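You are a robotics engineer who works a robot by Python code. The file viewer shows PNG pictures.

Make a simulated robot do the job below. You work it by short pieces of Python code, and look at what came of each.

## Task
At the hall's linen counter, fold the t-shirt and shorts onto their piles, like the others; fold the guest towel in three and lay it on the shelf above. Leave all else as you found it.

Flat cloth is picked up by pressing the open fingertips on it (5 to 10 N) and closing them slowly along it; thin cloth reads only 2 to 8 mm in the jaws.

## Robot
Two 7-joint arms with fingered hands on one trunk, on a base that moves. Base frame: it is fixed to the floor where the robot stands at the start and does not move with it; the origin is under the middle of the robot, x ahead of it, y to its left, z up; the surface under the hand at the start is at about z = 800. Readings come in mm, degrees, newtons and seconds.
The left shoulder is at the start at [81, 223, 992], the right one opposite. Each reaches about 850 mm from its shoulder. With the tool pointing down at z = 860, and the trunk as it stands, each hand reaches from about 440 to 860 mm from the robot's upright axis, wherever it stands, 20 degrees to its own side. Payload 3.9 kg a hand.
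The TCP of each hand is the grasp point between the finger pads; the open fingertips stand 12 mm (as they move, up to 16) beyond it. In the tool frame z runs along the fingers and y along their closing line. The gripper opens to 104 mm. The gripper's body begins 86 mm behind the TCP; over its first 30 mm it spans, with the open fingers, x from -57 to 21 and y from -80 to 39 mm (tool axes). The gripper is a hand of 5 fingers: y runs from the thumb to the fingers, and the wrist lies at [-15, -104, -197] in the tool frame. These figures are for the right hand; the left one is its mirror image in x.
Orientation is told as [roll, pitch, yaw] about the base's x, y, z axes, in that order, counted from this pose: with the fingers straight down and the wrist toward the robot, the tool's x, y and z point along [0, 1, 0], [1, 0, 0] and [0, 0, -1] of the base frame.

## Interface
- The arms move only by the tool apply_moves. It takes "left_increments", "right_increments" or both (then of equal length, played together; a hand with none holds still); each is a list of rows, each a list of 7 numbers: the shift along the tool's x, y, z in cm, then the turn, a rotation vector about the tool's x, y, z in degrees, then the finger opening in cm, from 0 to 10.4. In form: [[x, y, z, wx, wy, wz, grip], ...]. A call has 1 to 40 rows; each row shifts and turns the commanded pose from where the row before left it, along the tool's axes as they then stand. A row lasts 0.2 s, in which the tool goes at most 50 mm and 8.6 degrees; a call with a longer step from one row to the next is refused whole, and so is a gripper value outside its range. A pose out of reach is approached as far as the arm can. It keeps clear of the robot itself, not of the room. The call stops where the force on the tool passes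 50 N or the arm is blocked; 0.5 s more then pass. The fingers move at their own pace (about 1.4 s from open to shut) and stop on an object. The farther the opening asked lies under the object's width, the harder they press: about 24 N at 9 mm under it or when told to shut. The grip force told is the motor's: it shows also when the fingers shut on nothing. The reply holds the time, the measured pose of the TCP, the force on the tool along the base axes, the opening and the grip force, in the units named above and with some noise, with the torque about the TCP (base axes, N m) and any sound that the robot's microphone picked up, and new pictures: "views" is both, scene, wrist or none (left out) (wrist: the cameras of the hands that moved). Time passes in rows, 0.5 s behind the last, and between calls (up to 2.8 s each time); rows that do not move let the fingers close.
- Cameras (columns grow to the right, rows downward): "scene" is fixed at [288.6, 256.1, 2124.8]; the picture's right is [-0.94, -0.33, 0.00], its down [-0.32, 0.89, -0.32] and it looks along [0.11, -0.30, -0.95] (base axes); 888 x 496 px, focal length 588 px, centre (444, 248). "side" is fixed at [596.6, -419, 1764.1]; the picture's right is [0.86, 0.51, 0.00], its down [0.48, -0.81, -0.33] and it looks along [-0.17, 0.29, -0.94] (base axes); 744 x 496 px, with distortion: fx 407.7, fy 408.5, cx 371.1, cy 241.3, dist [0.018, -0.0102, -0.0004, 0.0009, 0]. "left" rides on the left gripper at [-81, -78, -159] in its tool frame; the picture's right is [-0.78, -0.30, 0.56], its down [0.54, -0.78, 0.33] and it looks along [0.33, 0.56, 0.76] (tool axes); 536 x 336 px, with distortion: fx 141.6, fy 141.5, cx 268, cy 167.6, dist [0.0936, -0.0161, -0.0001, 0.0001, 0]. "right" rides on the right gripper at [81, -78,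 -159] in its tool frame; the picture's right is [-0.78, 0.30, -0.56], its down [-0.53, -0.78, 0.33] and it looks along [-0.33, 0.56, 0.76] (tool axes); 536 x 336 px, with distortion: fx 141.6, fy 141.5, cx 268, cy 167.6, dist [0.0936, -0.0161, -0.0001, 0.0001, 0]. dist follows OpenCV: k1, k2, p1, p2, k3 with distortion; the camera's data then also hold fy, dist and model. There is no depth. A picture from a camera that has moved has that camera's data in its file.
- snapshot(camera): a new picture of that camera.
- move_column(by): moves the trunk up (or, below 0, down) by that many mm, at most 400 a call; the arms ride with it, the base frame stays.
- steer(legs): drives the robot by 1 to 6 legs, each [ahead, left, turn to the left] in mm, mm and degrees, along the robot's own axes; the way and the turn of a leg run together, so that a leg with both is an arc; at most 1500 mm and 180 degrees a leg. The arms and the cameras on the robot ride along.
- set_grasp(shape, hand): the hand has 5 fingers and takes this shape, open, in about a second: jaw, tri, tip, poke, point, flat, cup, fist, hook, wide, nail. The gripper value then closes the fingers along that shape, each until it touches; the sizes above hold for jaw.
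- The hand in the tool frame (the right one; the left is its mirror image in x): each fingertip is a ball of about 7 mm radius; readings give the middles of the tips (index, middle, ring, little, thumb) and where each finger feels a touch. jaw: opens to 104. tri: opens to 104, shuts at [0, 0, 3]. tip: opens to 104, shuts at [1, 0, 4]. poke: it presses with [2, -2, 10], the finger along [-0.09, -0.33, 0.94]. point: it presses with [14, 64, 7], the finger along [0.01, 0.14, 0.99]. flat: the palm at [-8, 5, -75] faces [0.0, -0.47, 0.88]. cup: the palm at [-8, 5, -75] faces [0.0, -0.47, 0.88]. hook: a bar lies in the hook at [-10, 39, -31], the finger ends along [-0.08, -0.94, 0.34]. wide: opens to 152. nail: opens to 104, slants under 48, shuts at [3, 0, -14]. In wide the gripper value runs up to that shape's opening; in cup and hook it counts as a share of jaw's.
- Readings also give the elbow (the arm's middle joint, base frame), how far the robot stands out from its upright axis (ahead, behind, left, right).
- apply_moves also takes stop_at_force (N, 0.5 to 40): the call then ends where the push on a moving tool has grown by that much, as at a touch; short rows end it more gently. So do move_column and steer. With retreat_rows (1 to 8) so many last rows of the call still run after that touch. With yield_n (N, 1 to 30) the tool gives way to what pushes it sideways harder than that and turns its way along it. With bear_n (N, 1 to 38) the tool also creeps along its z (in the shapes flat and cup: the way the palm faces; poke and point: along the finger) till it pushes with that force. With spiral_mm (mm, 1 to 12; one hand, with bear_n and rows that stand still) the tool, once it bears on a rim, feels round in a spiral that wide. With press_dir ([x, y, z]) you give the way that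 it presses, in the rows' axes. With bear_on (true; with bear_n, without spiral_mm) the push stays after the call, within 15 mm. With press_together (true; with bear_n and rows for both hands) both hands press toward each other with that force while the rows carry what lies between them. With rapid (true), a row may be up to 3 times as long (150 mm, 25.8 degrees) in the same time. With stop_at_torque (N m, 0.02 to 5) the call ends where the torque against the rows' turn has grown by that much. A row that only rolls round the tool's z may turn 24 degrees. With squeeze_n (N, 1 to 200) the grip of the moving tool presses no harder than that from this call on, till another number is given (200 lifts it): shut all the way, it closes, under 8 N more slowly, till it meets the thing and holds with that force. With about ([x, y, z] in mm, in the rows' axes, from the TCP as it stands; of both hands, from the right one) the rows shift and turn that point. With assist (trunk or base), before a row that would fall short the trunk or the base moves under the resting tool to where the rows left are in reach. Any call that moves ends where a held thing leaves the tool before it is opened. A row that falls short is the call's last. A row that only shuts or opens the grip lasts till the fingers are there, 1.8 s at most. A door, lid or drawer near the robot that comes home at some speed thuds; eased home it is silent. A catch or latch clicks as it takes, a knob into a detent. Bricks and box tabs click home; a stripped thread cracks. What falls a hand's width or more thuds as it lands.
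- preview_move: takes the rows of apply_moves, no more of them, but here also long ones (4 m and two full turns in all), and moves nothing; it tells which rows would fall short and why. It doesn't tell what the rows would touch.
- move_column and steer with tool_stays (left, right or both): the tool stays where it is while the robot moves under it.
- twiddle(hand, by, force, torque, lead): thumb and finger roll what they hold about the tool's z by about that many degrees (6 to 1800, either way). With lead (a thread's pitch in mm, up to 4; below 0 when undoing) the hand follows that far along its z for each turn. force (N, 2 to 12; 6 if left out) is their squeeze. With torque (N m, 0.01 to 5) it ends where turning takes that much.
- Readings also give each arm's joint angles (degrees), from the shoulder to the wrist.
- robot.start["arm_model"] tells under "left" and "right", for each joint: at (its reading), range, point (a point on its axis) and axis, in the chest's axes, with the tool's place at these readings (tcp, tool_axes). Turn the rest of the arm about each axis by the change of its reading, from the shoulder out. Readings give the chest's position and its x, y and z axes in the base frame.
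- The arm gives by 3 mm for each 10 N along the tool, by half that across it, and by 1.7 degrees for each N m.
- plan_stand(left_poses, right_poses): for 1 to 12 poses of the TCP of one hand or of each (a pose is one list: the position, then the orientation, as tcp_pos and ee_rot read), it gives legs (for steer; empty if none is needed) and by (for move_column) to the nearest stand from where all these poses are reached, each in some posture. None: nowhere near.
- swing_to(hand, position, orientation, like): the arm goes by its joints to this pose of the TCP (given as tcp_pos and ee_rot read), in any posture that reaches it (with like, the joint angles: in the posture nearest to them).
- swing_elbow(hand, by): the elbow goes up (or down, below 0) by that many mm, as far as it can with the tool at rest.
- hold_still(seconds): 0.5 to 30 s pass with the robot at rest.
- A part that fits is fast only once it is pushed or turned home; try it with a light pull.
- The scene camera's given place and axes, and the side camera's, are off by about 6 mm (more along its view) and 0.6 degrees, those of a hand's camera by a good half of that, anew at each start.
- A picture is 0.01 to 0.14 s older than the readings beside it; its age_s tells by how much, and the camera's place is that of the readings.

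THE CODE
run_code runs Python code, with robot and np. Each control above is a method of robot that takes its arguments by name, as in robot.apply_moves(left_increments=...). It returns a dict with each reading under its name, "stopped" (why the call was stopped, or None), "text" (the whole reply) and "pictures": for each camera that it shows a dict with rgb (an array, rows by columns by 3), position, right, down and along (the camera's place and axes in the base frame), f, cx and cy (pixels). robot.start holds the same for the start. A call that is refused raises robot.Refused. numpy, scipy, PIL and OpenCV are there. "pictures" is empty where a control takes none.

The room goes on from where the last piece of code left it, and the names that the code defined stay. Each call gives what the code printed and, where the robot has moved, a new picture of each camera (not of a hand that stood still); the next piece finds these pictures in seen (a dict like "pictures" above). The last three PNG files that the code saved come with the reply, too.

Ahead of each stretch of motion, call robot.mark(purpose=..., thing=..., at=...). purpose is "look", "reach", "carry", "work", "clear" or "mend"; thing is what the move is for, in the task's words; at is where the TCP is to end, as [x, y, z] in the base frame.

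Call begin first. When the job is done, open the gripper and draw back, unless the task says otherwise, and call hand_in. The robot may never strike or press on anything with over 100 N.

Request:
begin()

```text
The code runs in /workdir/runs/start0.
clock: 0.0
left_tcp_pos: [553.6, 62.2, 969.7]
left_ee_rot: [0.1, 0.0, 0.2]
left_force: [0.1, 0.4, 0.1]
left_torque: [-0.01, 0.02, 0.0]
left_opening: 103.6
left_gripper_force: 0.1
left_shape: jaw
left_fingertips: [[-5.9, 57.8, 2.7], [11.0, 59.0, 4.5], [28.0, 59.7, -0.7], [43.0, 57.1, -18.8], [-0.1, -58.6, 1.4]]
left_joint angles: [100.2, 18.3, -51.2, 101.0, 52.3, -115.2, 60.2]
left_elbow: [396.5, 311.1, 980.9]
right_tcp_pos: [340.0, -372.6, 994.2]
right_ee_rot: [0.1, 0.0, 0.0]
right_force: [-0.3, 0.2, -1.2]
right_torque: [0.03, -0.04, 0.0]
right_opening: 103.6
right_gripper_force: 0.1
right_shape: jaw
right_fingertips: [[5.9, 58.3, 3.5], [-11.1, 59.0, 3.6], [-28.2, 59.1, -0.3], [-42.9, 56.5, -18.7], [-0.4, -58.4, 2.1]]
right_joint angles: [13.3, 84.8, 55.4, 130.8, 98.3, -105.6, 38.1]
right_elbow: [94.4, -552.1, 979.6]
trunk travel left (down, up): [-125.0, 266.0]
robot x, y, heading: [-2.0, 3.9, -0.2]
stands out: [629.0, 440.0, 383.0, 620.0]
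chest position: [43.5, -0.6, 1003.5]
chest axes: [[0.9683, 0.0002, -0.2496], [0.0, 1.0, 0.0008], [0.2496, -0.0007, 0.9683]]
at 0 s; pictures: scene, right, left, side
```

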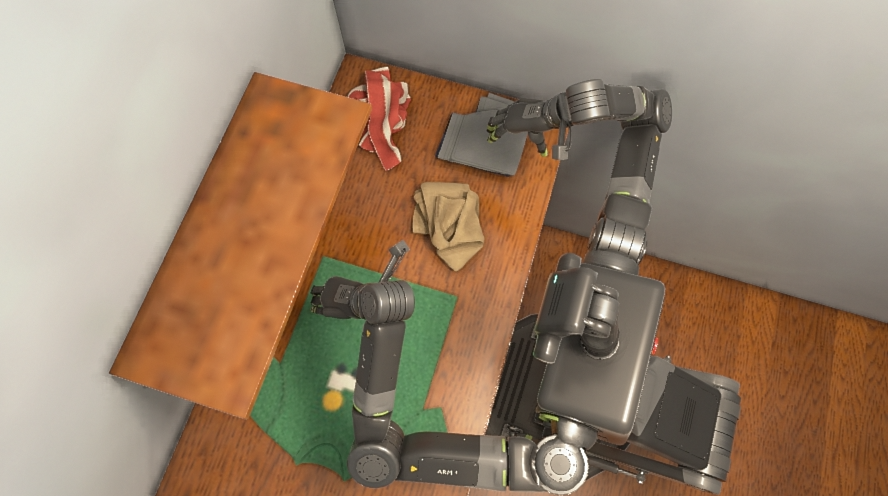

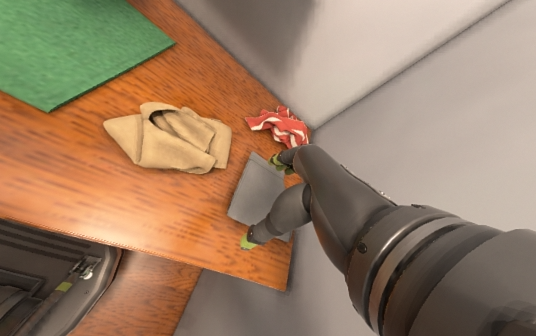

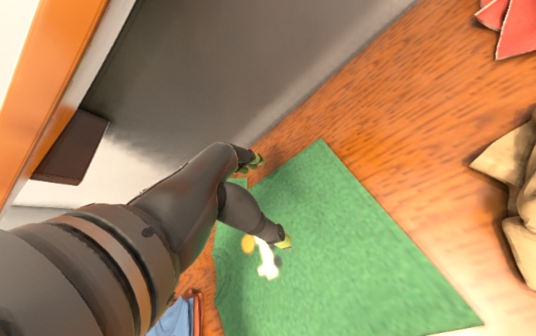

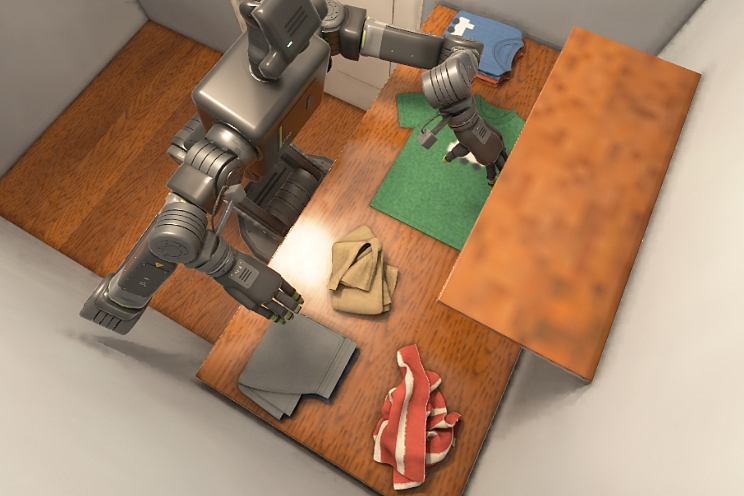

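```python
import numpy as np, cv2
from PIL import Image
print(robot.start.keys())
P=robot.start['pictures']
for k,v in P.items():
    print(k,{a:(b if a!='rgb' else b.shape) for a,b in v.items()})
print(robot.start['arm_model'])
print(robot.start['text'])
def up(img,box,s,name):
    x0,y0,x1,y1=box
    im=Image.fromarray(img[y0:y1,x0:x1]).resize((int((x1-x0)*s),int((y1-y0)*s)),Image.LANCZOS); im.save(name)
up(P['side']['rgb'],(340,0,620,260),4,'a.png')
up(P['side']['rgb'],(180,200,540,496),3.5,'b.png')
up(P['scene']['rgb'],(230,30,590,496),2.6,'c.png')
```

```text
dict_keys(['stopped', 'text', 'clock', 'left_tcp_pos', 'left_ee_rot', 'left_force', 'left_torque', 'left_opening', 'left_gripper_force', 'left_shape', 'left_fingertips', 'left_joint angles', 'left_elbow', 'right_tcp_pos', 'right_ee_rot', 'right_force', 'right_torque', 'right_opening', 'right_gripper_force', 'right_shape', 'right_fingertips', 'right_joint angles', 'right_elbow', 'trunk travel left (down, up)', 'robot x, y, heading', 'stands out', 'chest position', 'chest axes', 'pictures', 'arm_model'])
scene {'position': array([ 288.6,  256.1, 2124.8]), 'right': array([-0.943 , -0.3328,  0.    ]), 'down': array([-0.3153,  0.8934, -0.32  ]), 'along': array([ 0.1065, -0.3018, -0.9474]), 'f': 588.4, 'cx': 444.0, 'cy': 248.0, 'age_s': 0.097, 'rgb': (496, 888, 3)}
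right {'position': array([ 262. , -290.5, 1152.4]), 'right': array([ 0.2976, -0.7763,  0.5557]), 'down': array([-0.7765, -0.5355, -0.3322]), 'along': array([ 0.5555, -0.3325, -0.7621]), 'f': 141.6, 'cx': 268.0, 'cy': 167.6, 'fy': 141.5, 'dist': array([ 0.0936, -0.0161, -0.0001,  0.0001,  0.    ]), 'model': 'radial', 'age_s': 0.121, 'rgb': (336, 536, 3)}
left {'position': array([ 474.7,  -20.2, 1128.3]), 'right': array([-0.2953, -0.7772, -0.5557]), 'down': array([-0.7779,  0.5333, -0.3324]), 'along': array([ 0.5547,  0.3342, -0.762 ]), 'f': 141.6, 'cx': 268.0, 'cy': 167.6, 'fy': 141.5, 'dist': array([ 0.0936, -0.0161, -0.0001,  0.0001,  0.    ]), 'model': 'radial', 'age_s': 0.094, 'rgb': (336, 536, 3)}
side {'position': array([ 596.6, -419. , 1764.1]), 'right': array([0.8597, 0.5108, 0.    ]), 'down': array([ 0.4819, -0.811 , -0.3317]), 'along': array([-0.1694,  0.2851, -0.9434]), 'f': 407.7, 'cx': 371.1, 'cy': 241.3, 'fy': 408.5, 'dist': array([ 0.018 , -0.0102, -0.0004,  0.0009,  0.    ]), 'model': 'radial', 'age_s': 0.113, 'rgb': (496, 744, 3)}
{'left': {'at': [100.21, 18.32, -51.15, 101.01, 52.27, -115.17, 60.25], 'range': [[-66.0, 170.0], [-23.0, 147.0], [-147.0, 147.0], [2.0, 144.0], [-164.0, 164.0], [-115.0, 115.0], [-172.0, 172.0]], 'point': [[39.4, 154.3, -1.3], [39.5, 223.8, -1.3], [131.3, 254.7, 15.3], [348.1, 312.0, 67.2], [361.9, 239.3, 132.7], [351.3, 77.9, 259.6], [394.3, 77.9, 225.3]], 'axis': [[-0.0002, -1.0, 0.0007], [-0.1781, 0.0008, 0.984], [-0.9342, -0.3143, -0.1688], [0.3326, -0.596, -0.7308], [0.0516, 0.7853, -0.617], [-0.5412, -0.4972, -0.6782], [-0.7816, -0.0001, 0.6238]], 'slides': [False, False, False, False, False, False, False], 'tcp': [501.6, 62.8, 94.6], 'tool_axes': [[-0.0007, 1.0, -0.0008], [0.9685, 0.0009, 0.2488], [0.2488, -0.0006, -0.9685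]]}, 'right': {'at': [13.33, 84.84, 55.38, 130.76, 98.29, -105.64, 38.09], 'range': [[-66.0, 170.0], [-23.0, 147.0], [-147.0, 147.0], [2.0, 144.0], [-164.0, 164.0], [-115.0, 115.0], [-172.0, 172.0]], 'point': [[39.4, -152.8, -1.0], [39.4, -222.3, -1.0], [41.4, -320.2, -9.5], [53.4, -550.1, -10.9], [83.8, -508.6, 73.5], [137.5, -386.3, 229.9], [180.5, -386.3, 195.6]], 'axis': [[-0.0002, -1.0, 0.0007], [-0.9729, 0.0, -0.2314], [0.0206, -0.996, -0.0868], [-0.9316, -0.0507, 0.36], [0.2615, 0.5946, 0.7603], [0.3842, -0.7868, 0.4831], [0.7821, -0.0006, -0.6231]], 'slides': [False, False, False, False, False, False, False], 'tcp': [287.9, -371.5, 64.9], 'tool_axes': [[0.0002, 1.0, -0.0008], [0.9683, 0.0, 0.2497], [0.2497, -0.0008, -0.9683]]}}
clock: 0.0
left_tcp_pos: [553.6, 62.2, 969.7]
left_ee_rot: [0.1, 0.0, 0.2]
left_force: [0.1, 0.4, 0.1]
left_torque: [-0.01, 0.02, 0.0]
left_opening: 103.6
left_gripper_force: 0.1
left_shape: jaw
left_fingertips: [[-5.9, 57.8, 2.7], [11.0, 59.0, 4.5], [28.0, 59.7, -0.7], [43.0, 57.1, -18.8], [-0.1, -58.6, 1.4]]
left_joint angles: [100.2, 18.3, -51.2, 101.0, 52.3, -115.2, 60.2]
left_elbow: [396.5, 311.1, 980.9]
right_tcp_pos: [340.0, -372.6, 994.2]
right_ee_rot: [0.1, 0.0, 0.0]
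right_force: [-0.3, 0.2, -1.2]
right_torque: [0.03, -0.04, 0.0]
right_opening: 103.6
right_gripper_force: 0.1
right_shape: jaw
right_fingertips: [[5.9, 58.3, 3.5], [-11.1, 59.0, 3.6], [-28.2, 59.1, -0.3], [-42.9, 56.5, -18.7], [-0.4, -58.4, 2.1]]
right_joint angles: [13.3, 84.8, 55.4, 130.8, 98.3, -105.6, 38.1]
right_elbow: [94.4, -552.1, 979.6]
trunk travel left (down, up): [-125.0, 266.0]
robot x, y, heading: [-2.0, 3.9, -0.2]
stands out: [629.0, 440.0, 383.0, 620.0]
chest position: [43.5, -0.6, 1003.5]
chest axes: [[0.9683, 0.0002, -0.2496], [0.0, 1.0, 0.0008], [0.2496, -0.0007, 0.9683]]
at 0 s; pictures: a.png, b.png, c.png
```

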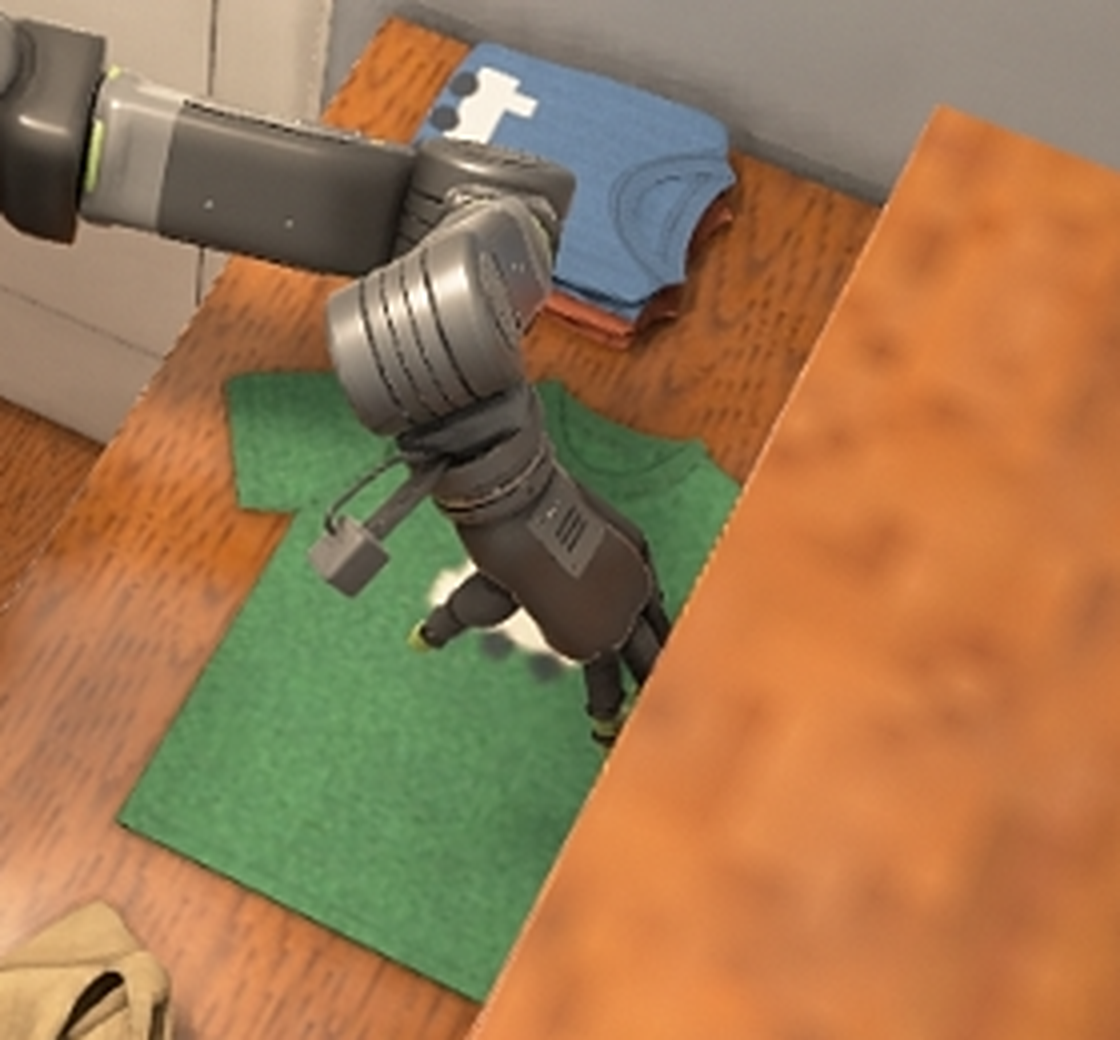

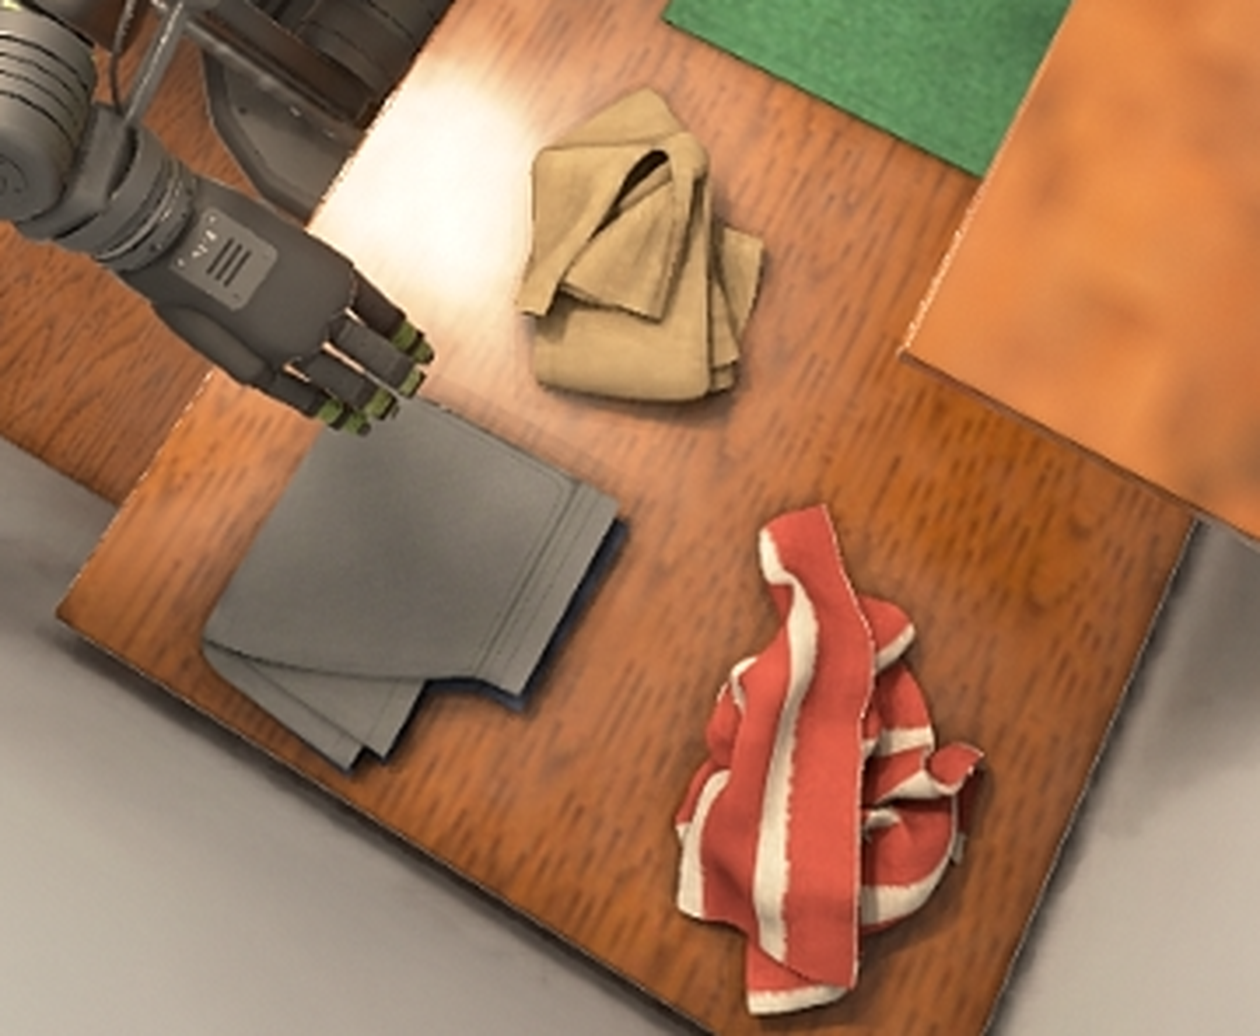

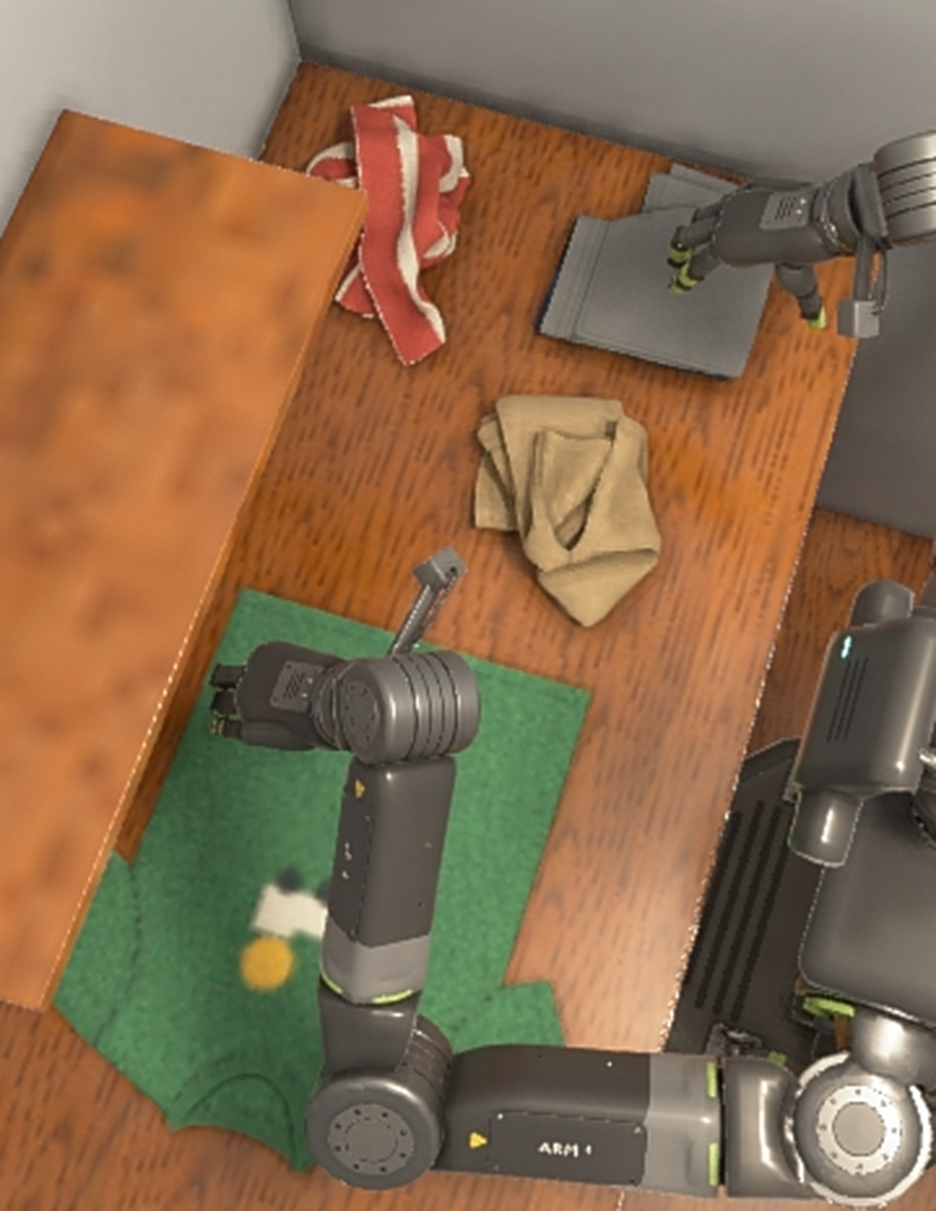

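```python
from scipy.spatial.transform import Rotation as Rot
from PIL import ImageDraw
def camK(c):
    K=np.array([[c['f'],0,c['cx']],[0,c.get('fy',c['f']),c['cy']],[0,0,1.]])
    d=np.array(c.get('dist',np.zeros(5)),float)
    R=np.array([c['right'],c['down'],c['along']],float)
    return K,d,R,np.array(c['position'],float)
def proj(c,pts):
    K,d,R,p=camK(c)
    q=(np.asarray(pts,float).reshape(-1,3)-p)@R.T
    z=q[:,2]; x=q[:,0]/z; y=q[:,1]/z
    r2=x*x+y*y
    k=1+d[0]*r2+d[1]*r2*r2+d[4]*r2**3
    xd=x*k+2*d[2]*x*y+d[3]*(r2+2*x*x); yd=y*k+d[2]*(r2+2*y*y)+2*d[3]*x*y
    uv=np.stack([K[0,0]*xd+K[0,2],K[1,1]*yd+K[1,2]],1)
    uv[(z<=1)|(r2>6.2)]=-1000
    return uv
def ray(c,uv):
    K,d,R,p=camK(c)
    n=cv2.undistortPointsIter(np.array(uv,float).reshape(-1,1,2),K,d,None,None,(cv2.TERM_CRITERIA_COUNT|cv2.TERM_CRITERIA_EPS,100,1e-9)).reshape(-1,2)
    v=np.c_[n,np.ones(len(n))]@R
    return p,v/np.linalg.norm(v,axis=1)[:,None]
def bp(c,uv,z=800):
    p,v=ray(c,uv)
    o=p+v*((z-p[2])/v[:,2])[:,None]
    return o if len(o)>1 else o[0]
def tri(obs):
    A=np.zeros((3,3));b=np.zeros(3);rs=[]
    for c,uv in obs:
        p,v=ray(c,uv);v=v[0];M=np.eye(3)-np.outer(v,v);A+=M;b+=M@p;rs.append((p,M))
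    X=np.linalg.solve(A,b)
    return X,[float(np.linalg.norm(M@(X-p))) for p,M in rs]
def ortho(c,xr,yr,z=800,s=1.0,grid=50,lab=100):
    # picture: up=+x, left=+y
    W=int((yr[1]-yr[0])*s);H=int((xr[1]-xr[0])*s)
    jj,ii=np.meshgrid(np.arange(W),np.arange(H))
    X=xr[1]-(ii+.5)/s;Y=yr[1]-(jj+.5)/s
    uv=proj(c,np.stack([X,Y,np.full_like(X,z)],-1)).reshape(H,W,2).astype(np.float32)
    im=cv2.remap(np.ascontiguousarray(c['rgb']),uv[...,0],uv[...,1],cv2.INTER_CUBIC)
    im=Image.fromarray(im).convert('RGB')
    if grid:
        d=ImageDraw.Draw(im,'RGBA')
        for x in range(int(np.ceil(xr[0]/grid)*grid),int(xr[1])+1,grid):
            i=(xr[1]-x)*s; d.line([(0,i),(W,i)],fill=(0,255,255,110 if x%lab==0 else 45))
            if x%lab==0:d.text((2,i),str(x),fill=(255,255,0,255))
        for y in range(int(np.ceil(yr[0]/grid)*grid),int(yr[1])+1,grid):
            j=(yr[1]-y)*s; d.line([(j,0),(j,H)],fill=(0,255,255,110 if y%lab==0 else 45))
            if y%lab==0:d.text((j+2,2),str(y),fill=(255,255,0,255))
    return im
ortho(P['side'],(100,950),(-750,1050),s=0.9).save('a.png')
ortho(P['scene'],(100,950),(-750,1050),s=0.9).save('b.png')
# shelf corners
print(tri([(P['scene'],(369,104)),(P['side'],(437.5,300))]))
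print(tri([(P['scene'],(255,72.5)),(P['side'],(591,381))]))
print(tri([(P['scene'],(247,418)),(P['side'],(575,26))]))
print(tri([(P['scene'],(110,374)),(P['side'],(702,74))]))
print('tshirt corner',tri([(P['scene'],(457,295.5)),(P['side'],(370,206))]))
```

```text
(array([ 621.00973809, -268.25470597, 1171.88767435]), [0.7849844684239247, 0.7849844684237604])
(array([ 851.93860026, -260.20205401, 1171.41006335]), [0.0411460111082027, 0.04114601110847671])
(array([ 596.51831852,  319.3219548 , 1171.17228419]), [4.174296293003018, 4.174296293002821])
(array([ 832.13749483,  330.32777727, 1170.14662788]), [3.4233485704220543, 3.423348570421906])
tshirt corner (array([373.33527071, -58.1262034 , 825.93824847]), [4.854048215307372, 4.854048215307289])
at 0 s; pictures: a.png, b.png
```

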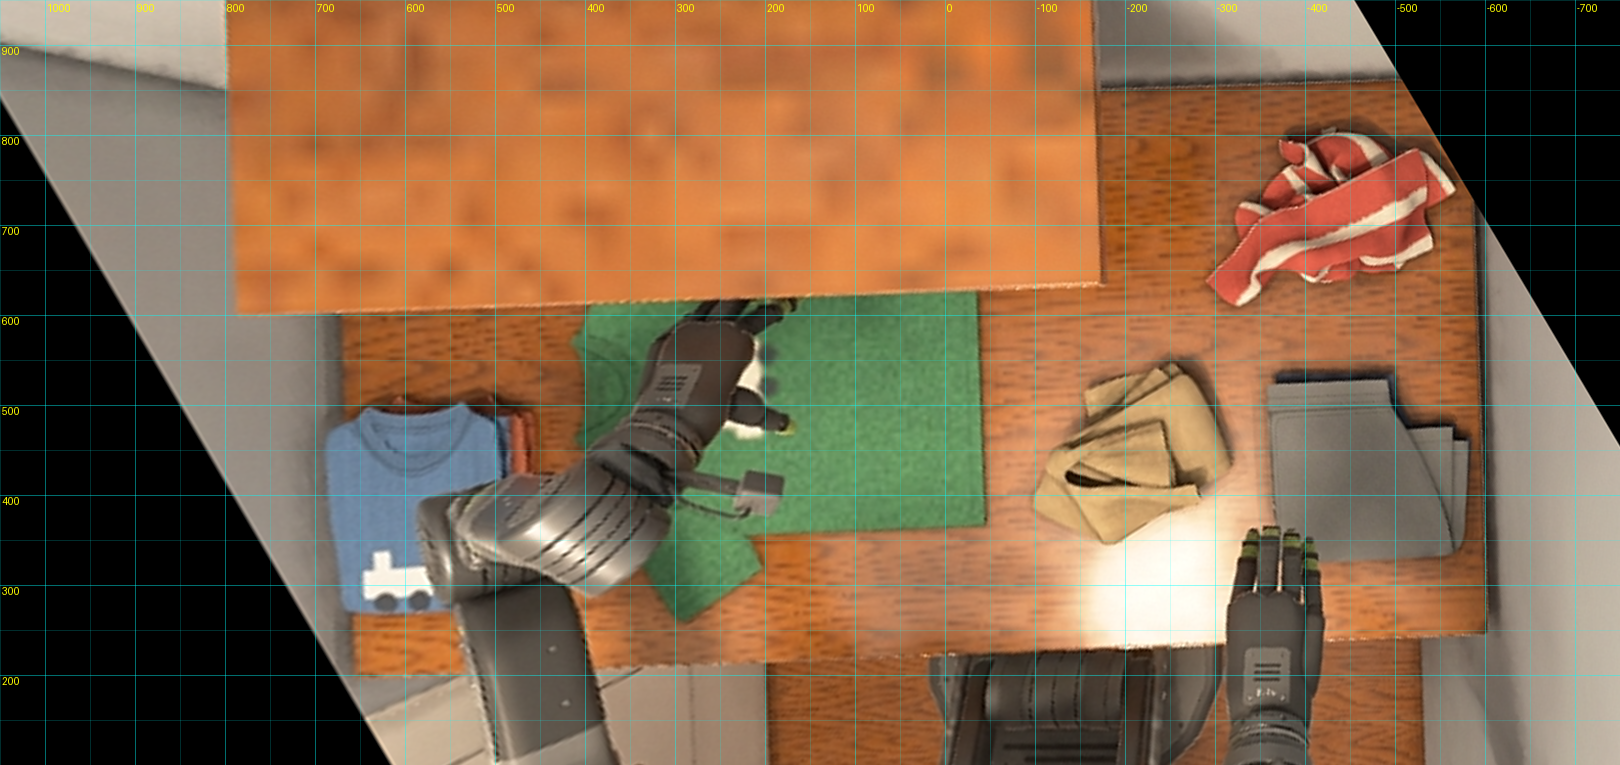

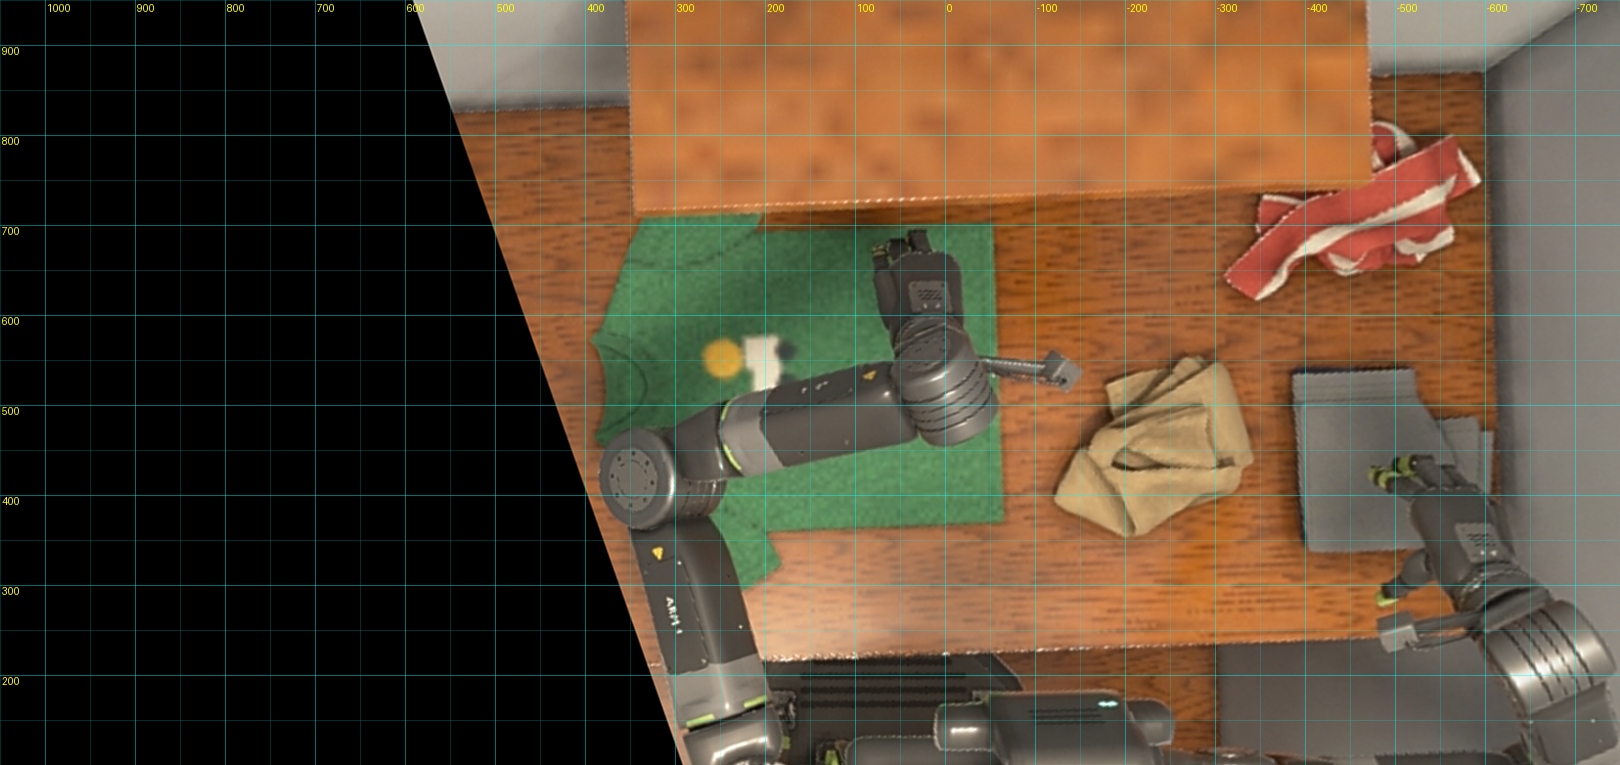

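```python
import time, os
print(os.cpu_count())
S={k:robot.snapshot(camera=k) for k in ['scene','side','left','right']}
print(S['left']['text'])
def avgsnap(cam,n=4):
    cs=[robot.snapshot(camera=cam)['pictures'][cam] for i in range(n)]
    c=dict(cs[-1]); c['rgb']=np.mean([x['rgb'].astype(float) for x in cs],0).round().astype(np.uint8); return c
P0={k:avgsnap(k,3) for k in ['scene','side','left','right']}
up(P0['left']['rgb'],(0,0,536,336),3,'a.png')
up(P0['right']['rgb'],(0,0,536,336),3,'b.png')
im=Image.new('RGB',(1500,700))
im.paste(ortho(P0['side'],(230,580),(400,750),z=825,s=2,grid=50,lab=50),(0,0))
im.paste(ortho(P0['side'],(250,600),(-650,-300),z=815,s=2,grid=50,lab=50),(750,0)); im.save('c.png')
print([m for m in dir(robot) if not m.startswith('_')])
```

```text
2
taken
['Refused', 'start']
at 0 s; pictures: a.png, b.png, c.png
```

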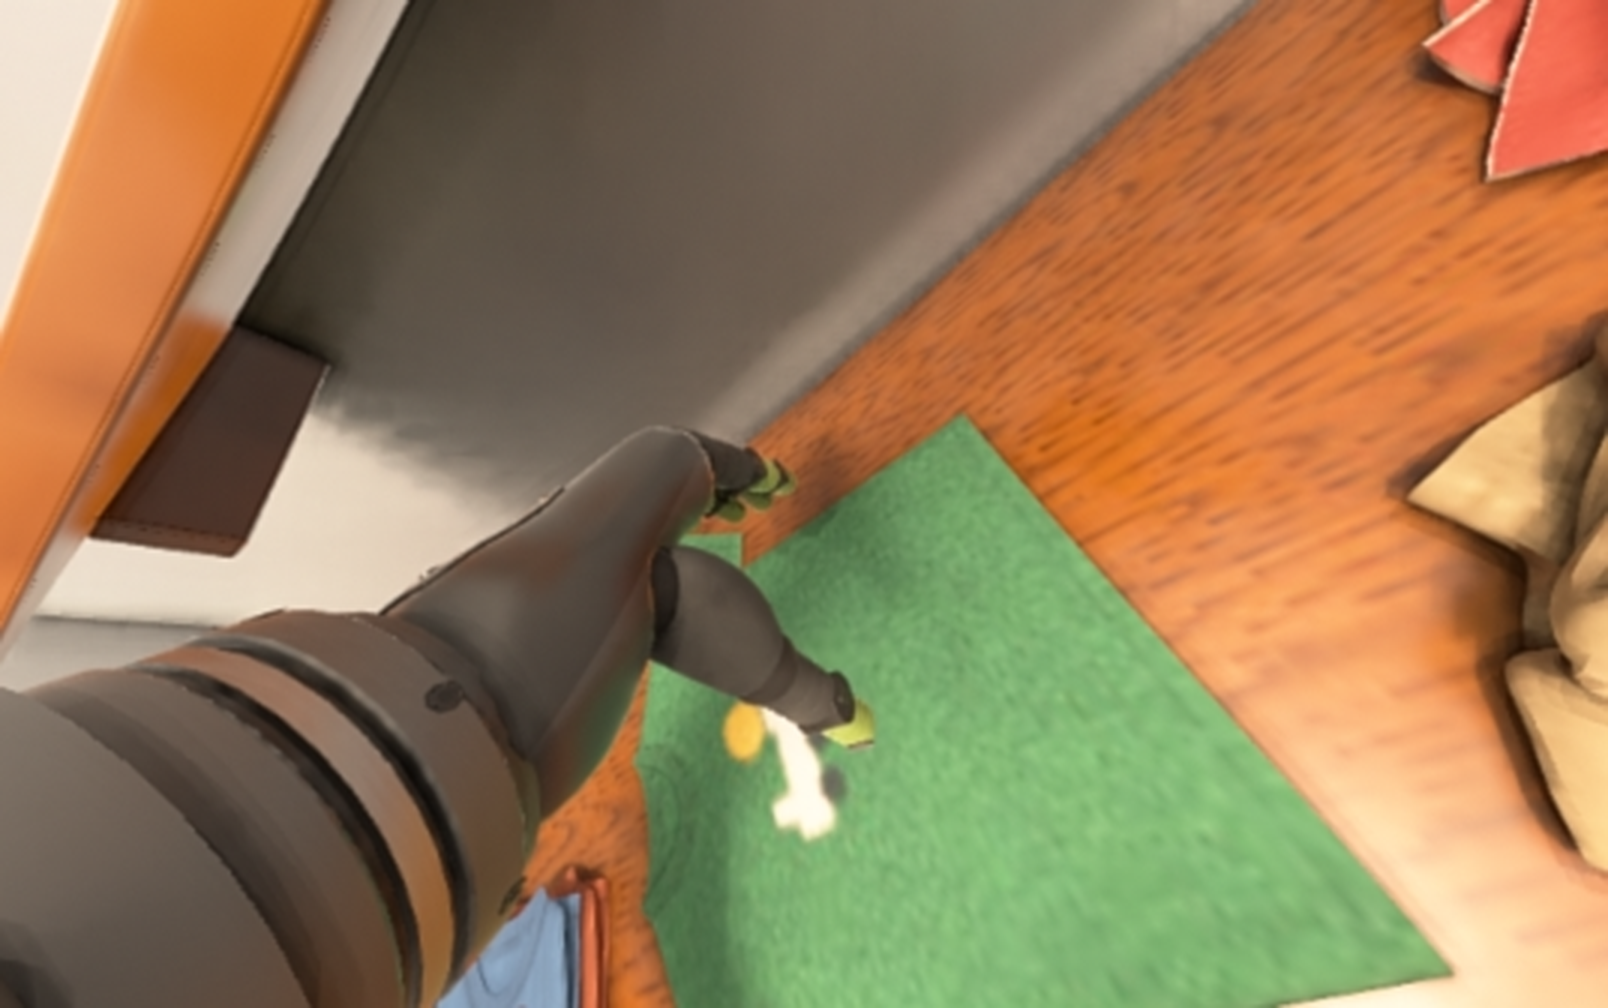

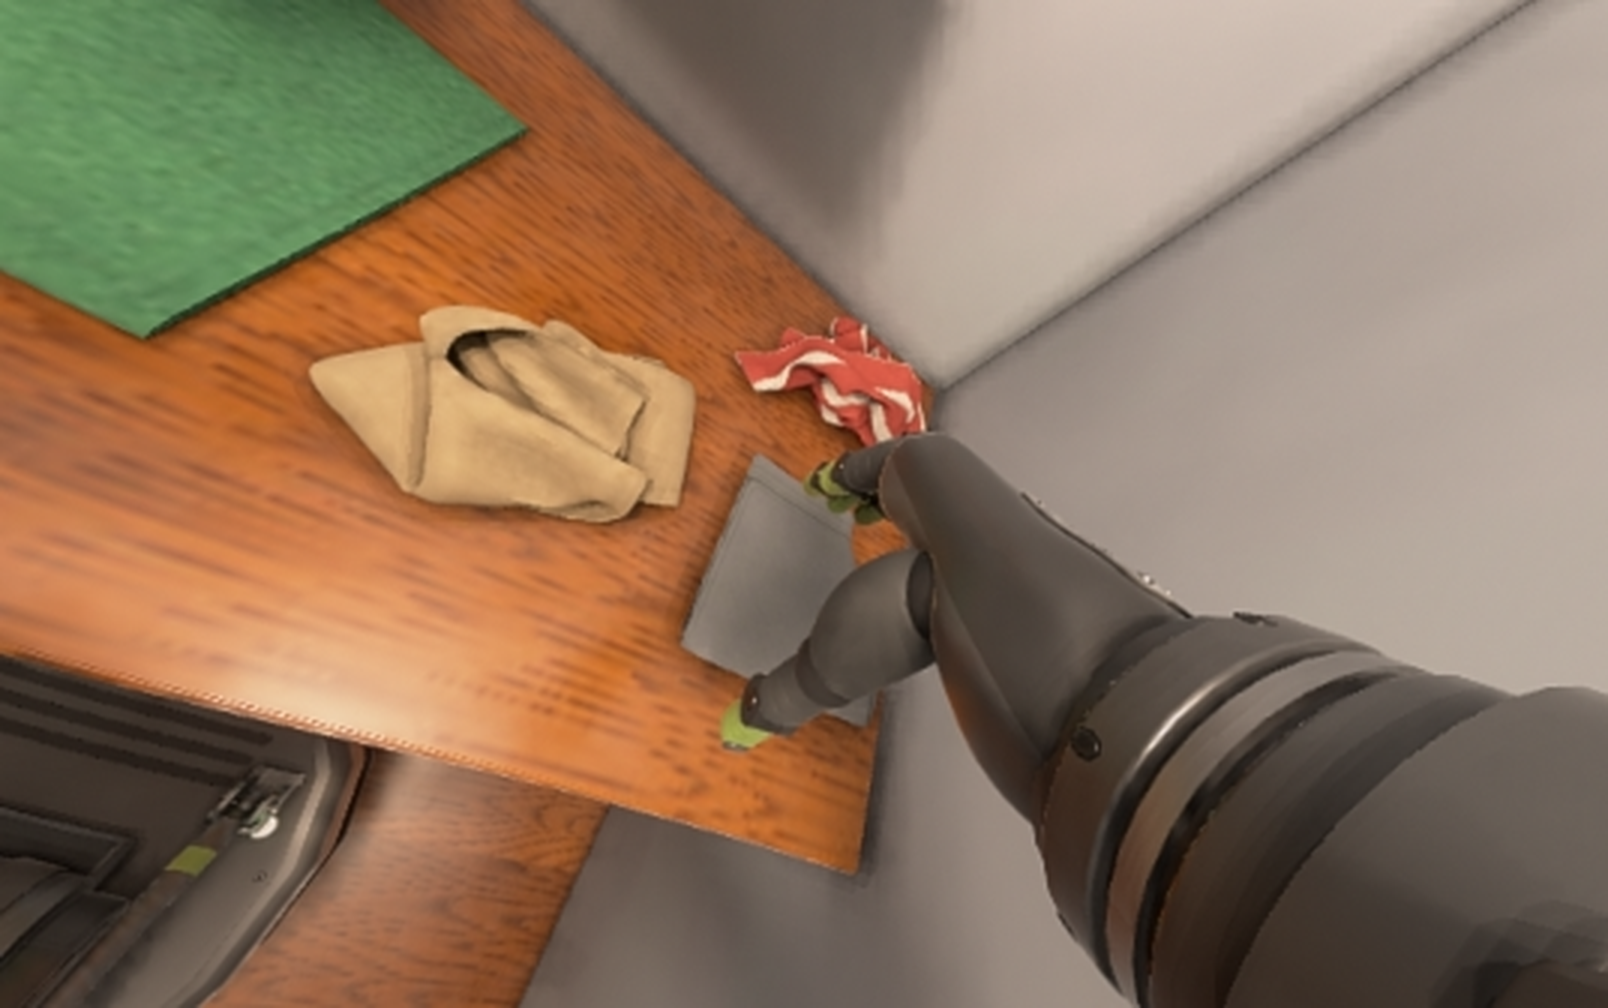

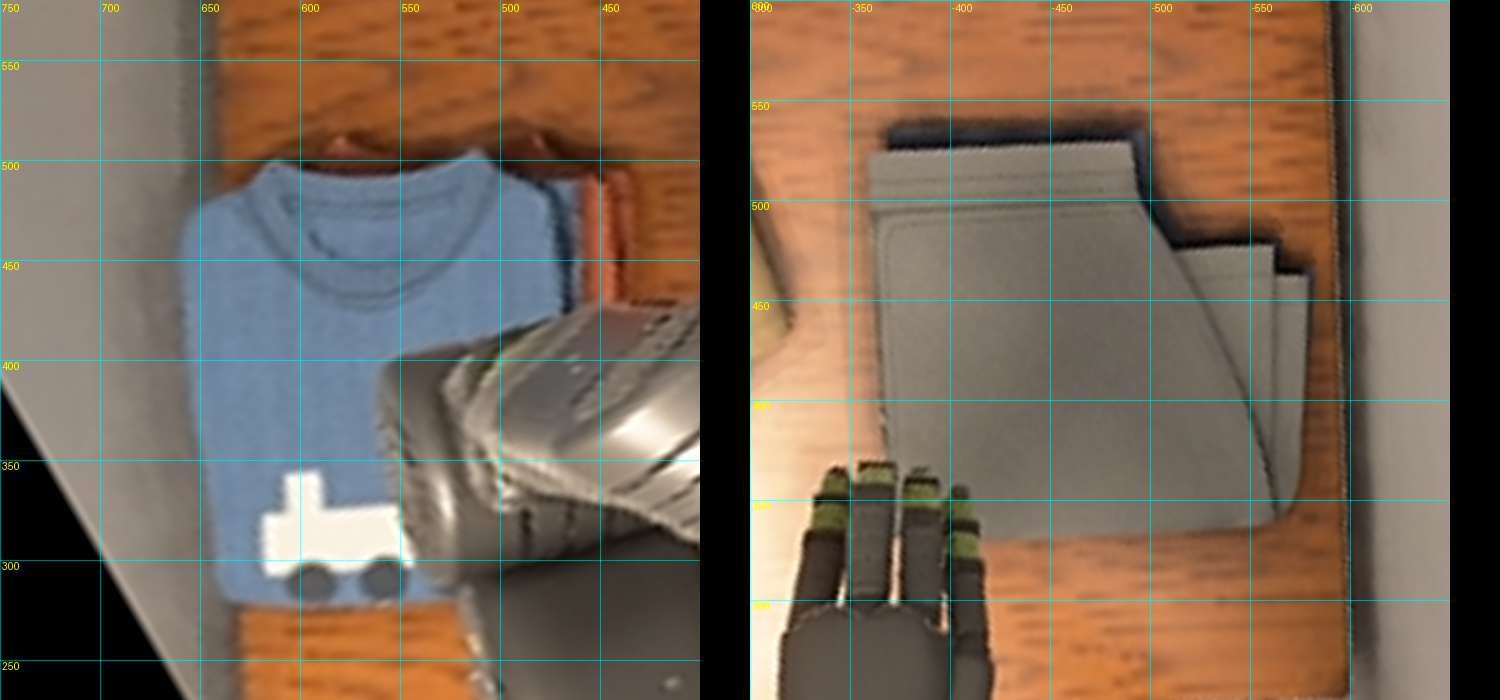

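```python
AM=robot.start['arm_model']
R0=np.array([[0,1,0],[1,0,0],[0,0,-1.]]).T
def Rrpy(r,p=None,y=None):
    if p is None: r,p,y=r
    return Rot.from_euler('xyz',[r,p,y],degrees=True).as_matrix()@R0
def rpyR(R): return Rot.from_matrix(R@R0.T).as_euler('xyz',degrees=True)
def rod(a,t):
    K=np.array([[0,-a[2],a[1]],[a[2],0,-a[0]],[-a[1],a[0],0]]);return np.eye(3)+np.sin(t)*K+(1-np.cos(t))*K@K
_A={h:dict(q0=np.array(AM[h]['at']),rg=np.array(AM[h]['range']),P=np.array(AM[h]['point']),A=np.array(AM[h]['axis'])/np.linalg.norm(AM[h]['axis'],axis=1)[:,None],t=np.array(AM[h]['tcp']),Rt=Rot.from_matrix(np.array(AM[h]['tool_axes']).T).as_matrix()) for h in ['left','right']}
def chest_of(r): return (np.array(r['chest position'],float),Rot.from_matrix(np.array(r['chest axes']).T).as_matrix())
def fk(h,q,ch):
    m=_A[h];R=ch[1].copy();t=ch[0].copy();pts=[];ax=[]
    for i in range(7):
        pts.append(R@m['P'][i]+t);ax.append(R@m['A'][i])
        Ri=rod(m['A'][i],np.radians(q[i]-m['q0'][i]))
        t=t+R@(m['P'][i]-Ri@m['P'][i]);R=R@Ri
    return R@m['t']+t,R@m['Rt'],np.array(pts),np.array(ax)
def ik(h,p,R,q,ch,it=60,margin=1.0):
    q=np.array(q,float);rg=_A[h]['rg']
    for k in range(it):
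        pp,RR,pts,ax=fk(h,q,ch)
        e=np.r_[p-pp,200*Rot.from_matrix(R@RR.T).as_rotvec()]
        if np.linalg.norm(e)<0.3:break
        J=np.r_[np.cross(ax,pp-pts).T,200*ax.T]
        w=np.ones(7)
        for _ in range(3):
            Jw=J*w
            dq=np.degrees(w*(Jw.T@np.linalg.solve(Jw@Jw.T+100*np.eye(6),e)))
            bad=((q>=rg[:,1]-margin-1e-6)&(dq>0))|((q<=rg[:,0]+margin+1e-6)&(dq<0))
            if not bad.any():break
            w[bad]=0
        dq*=min(1,15/max(1e-9,np.abs(dq).max()))
        q=np.clip(q+dq,rg[:,0]+margin,rg[:,1]-margin)
    return q,np.linalg.norm(e),pts
st=robot.start;ch0=chest_of(st)
for h in ['left','right']:
    p,R,pts,ax=fk(h,st[h+'_joint angles'],ch0);print(h,p.round(1),rpyR(R).round(1));print(pts.round(0))
# walls etc
sc,sd,lc,rc=P0['scene'],P0['side'],P0['left'],P0['right']
print('tshirt near hem corner',bp(sc,(457,295.5),803),bp(sd,(370,206),803),bp(lc,(1452/3,975/3),803),bp(rc,(147/3,335/3),803))
print('tshirt far hem corner',bp(sc,(323.5,257),803),bp(lc,(962/3,415/3),803),bp(rc,(528/3,128/3),803))
print('counter right front',bp(sd,(196,375.5),800),bp(rc,(857/3,873/3),800))
print('counter left front',bp(sd,(438,4),800))
for uv in [(237/3,325/3),(328/3,365/3),(237/3,556/3),(90/3,535/3)]:
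    p,v=ray(lc,uv);v=v[0];print('bracket',[ (p+v*(yy-p[1])/v[1]).round(0) for yy in (200,250,280)])
for uv in [(410/3,0),(237/3,322/3),(320/3,0),(150/3,0),(1/3,330/3)]:
    p,v=ray(lc,uv);v=v[0];print('shelf',[ (p+v*(xx-p[0])/v[0]).round(0) for xx in (607,845)])
# floor/wall lines
print('right wall floor',bp(sc,[(545,225),(590,238),(700,270),(886,324)],0).round(0))
print('right wall floor side',bp(sd,[(0,207),(90,268),(210,341)],0).round(0))
print('left wall floor side',bp(sd,[(147,21),(220,52),(330,96),(365,110)],0).round(0))
print('back wall floor side',bp(sd,[(147,21),(0,180)],0).round(0))
```

```text
left [552.6  62.2 969.5] [ 0.1  0.1 -0. ]
[[  81.  154.  993.]
 [  81.  223.  993.]
 [ 174.  254.  986.]
 [ 397.  311.  982.]
 [ 427.  238. 1042.]
 [ 449.   77. 1167.]
 [ 482.   77. 1123.]]
right [ 338.5 -371.9  994. ] [ 0. -0.  0.]
[[  81. -153.  993.]
 [  81. -223.  993.]
 [  81. -321.  984.]
 [  92. -551.  979.]
 [ 143. -509. 1053.]
 [ 234. -387. 1191.]
 [ 267. -387. 1147.]]
tshirt near hem corner [370.37742224 -65.82455973 803.        ] [372.42966719 -47.28729402 803.        ] [367.57728021 -53.37212673 803.        ] [365.73783475 -61.38067656 803.        ]
tshirt far hem corner [697.7825311  -49.23545333 803.        ] [693.90123159 -41.52348123 803.        ] [690.37465378 -47.90038336 803.        ]
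counter right front [ 248.56819623 -601.65737883  800.        ] [ 243.83273393 -604.86978535  800.        ]
counter left front [202.10792856 653.57335364 800.        ]
bracket [array([ 723.,  200., 1135.]), array([ 779.,  250., 1137.]), array([ 813.,  280., 1138.])]
bracket [array([ 721.,  200., 1108.]), array([ 777.,  250., 1104.]), array([ 810.,  280., 1101.])]
bracket [array([ 610.,  200., 1107.]), array([ 641.,  250., 1103.]), array([ 660.,  280., 1100.])]
bracket [array([ 610.,  200., 1135.]), array([ 641.,  250., 1136.]), array([ 660.,  280., 1137.])]
shelf [array([ 607.,   14., 1133.]), array([ 845.,   74., 1140.])]
shelf [array([ 607.,   96., 1132.]), array([ 845.,  306., 1139.])]
shelf [array([ 607.,   24., 1140.]), array([ 845.,  104., 1161.])]
shelf [array([ 607.,   42., 1154.]), array([ 845.,  154., 1199.])]
shelf [array([ 607.,  123., 1156.]), array([ 845.,  381., 1207.])]
right wall floor [[  191.  -639.     0.]
 [   13.  -645.     0.]
 [ -410.  -659.     0.]
 [-1092.  -682.     0.]]
right wall floor side [[-1306.  -631.     0.]
 [ -734.  -636.     0.]
 [  -77.  -615.     0.]]
left wall floor side [[-1471.   595.     0.]
 [ -986.   631.     0.]
 [ -316.   695.     0.]
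 [ -113.   714.     0.]]
back wall floor side [[-1471.   595.     0.]
 [-1415.  -531.     0.]]
at 0 s; pictures: none, as the robot has not moved
```

```python
up(sd['rgb'],(130,0,470,200),4,'a.png')
im=Image.new('RGB',(1700,1100))
im.paste(ortho(lc,(250,830),(-100,450),z=803,s=1.5),(0,0))
im.paste(ortho(sc,(250,830),(-100,450),z=803,s=1.5),(850,0)); im.crop((0,0,1700,880)).save('b.png')
yaw0=[0,0,0]
print(robot.plan_stand(left_poses=[[425,355,795,0,0,0],[400,355,1190,0,-35,0],[610,360,800,0,0,0]],right_poses=[[437,-28,795,0,0,0],[410,-28,1190,0,-35,0],[622,-22,800,0,0,0]]))
print(robot.plan_stand(left_poses=[[425,355,795,0,0,0],[400,355,1190,0,0,0],[610,360,800,0,0,0]],right_poses=[[437,-28,795,0,0,0],[410,-28,1190,0,0,0],[622,-22,800,0,0,0]]))
print(Rrpy(0,-35,0).round(2))
```

```text
{'stopped': None, 'text': 'legs: [[0.0, 75.0, 0.0]]\nby: 0.0', 'legs': [[0.0, 75.0, 0.0]], 'by': 0.0, 'pictures': {}}
{'stopped': None, 'text': 'legs: []\nby: 0.0', 'legs': [], 'by': 0.0, 'pictures': {}}
[[ 0.    0.82  0.57]
 [ 1.    0.    0.  ]
 [ 0.    0.57 -0.82]]
at 0 s; pictures: scene, side, a.png, b.png
```

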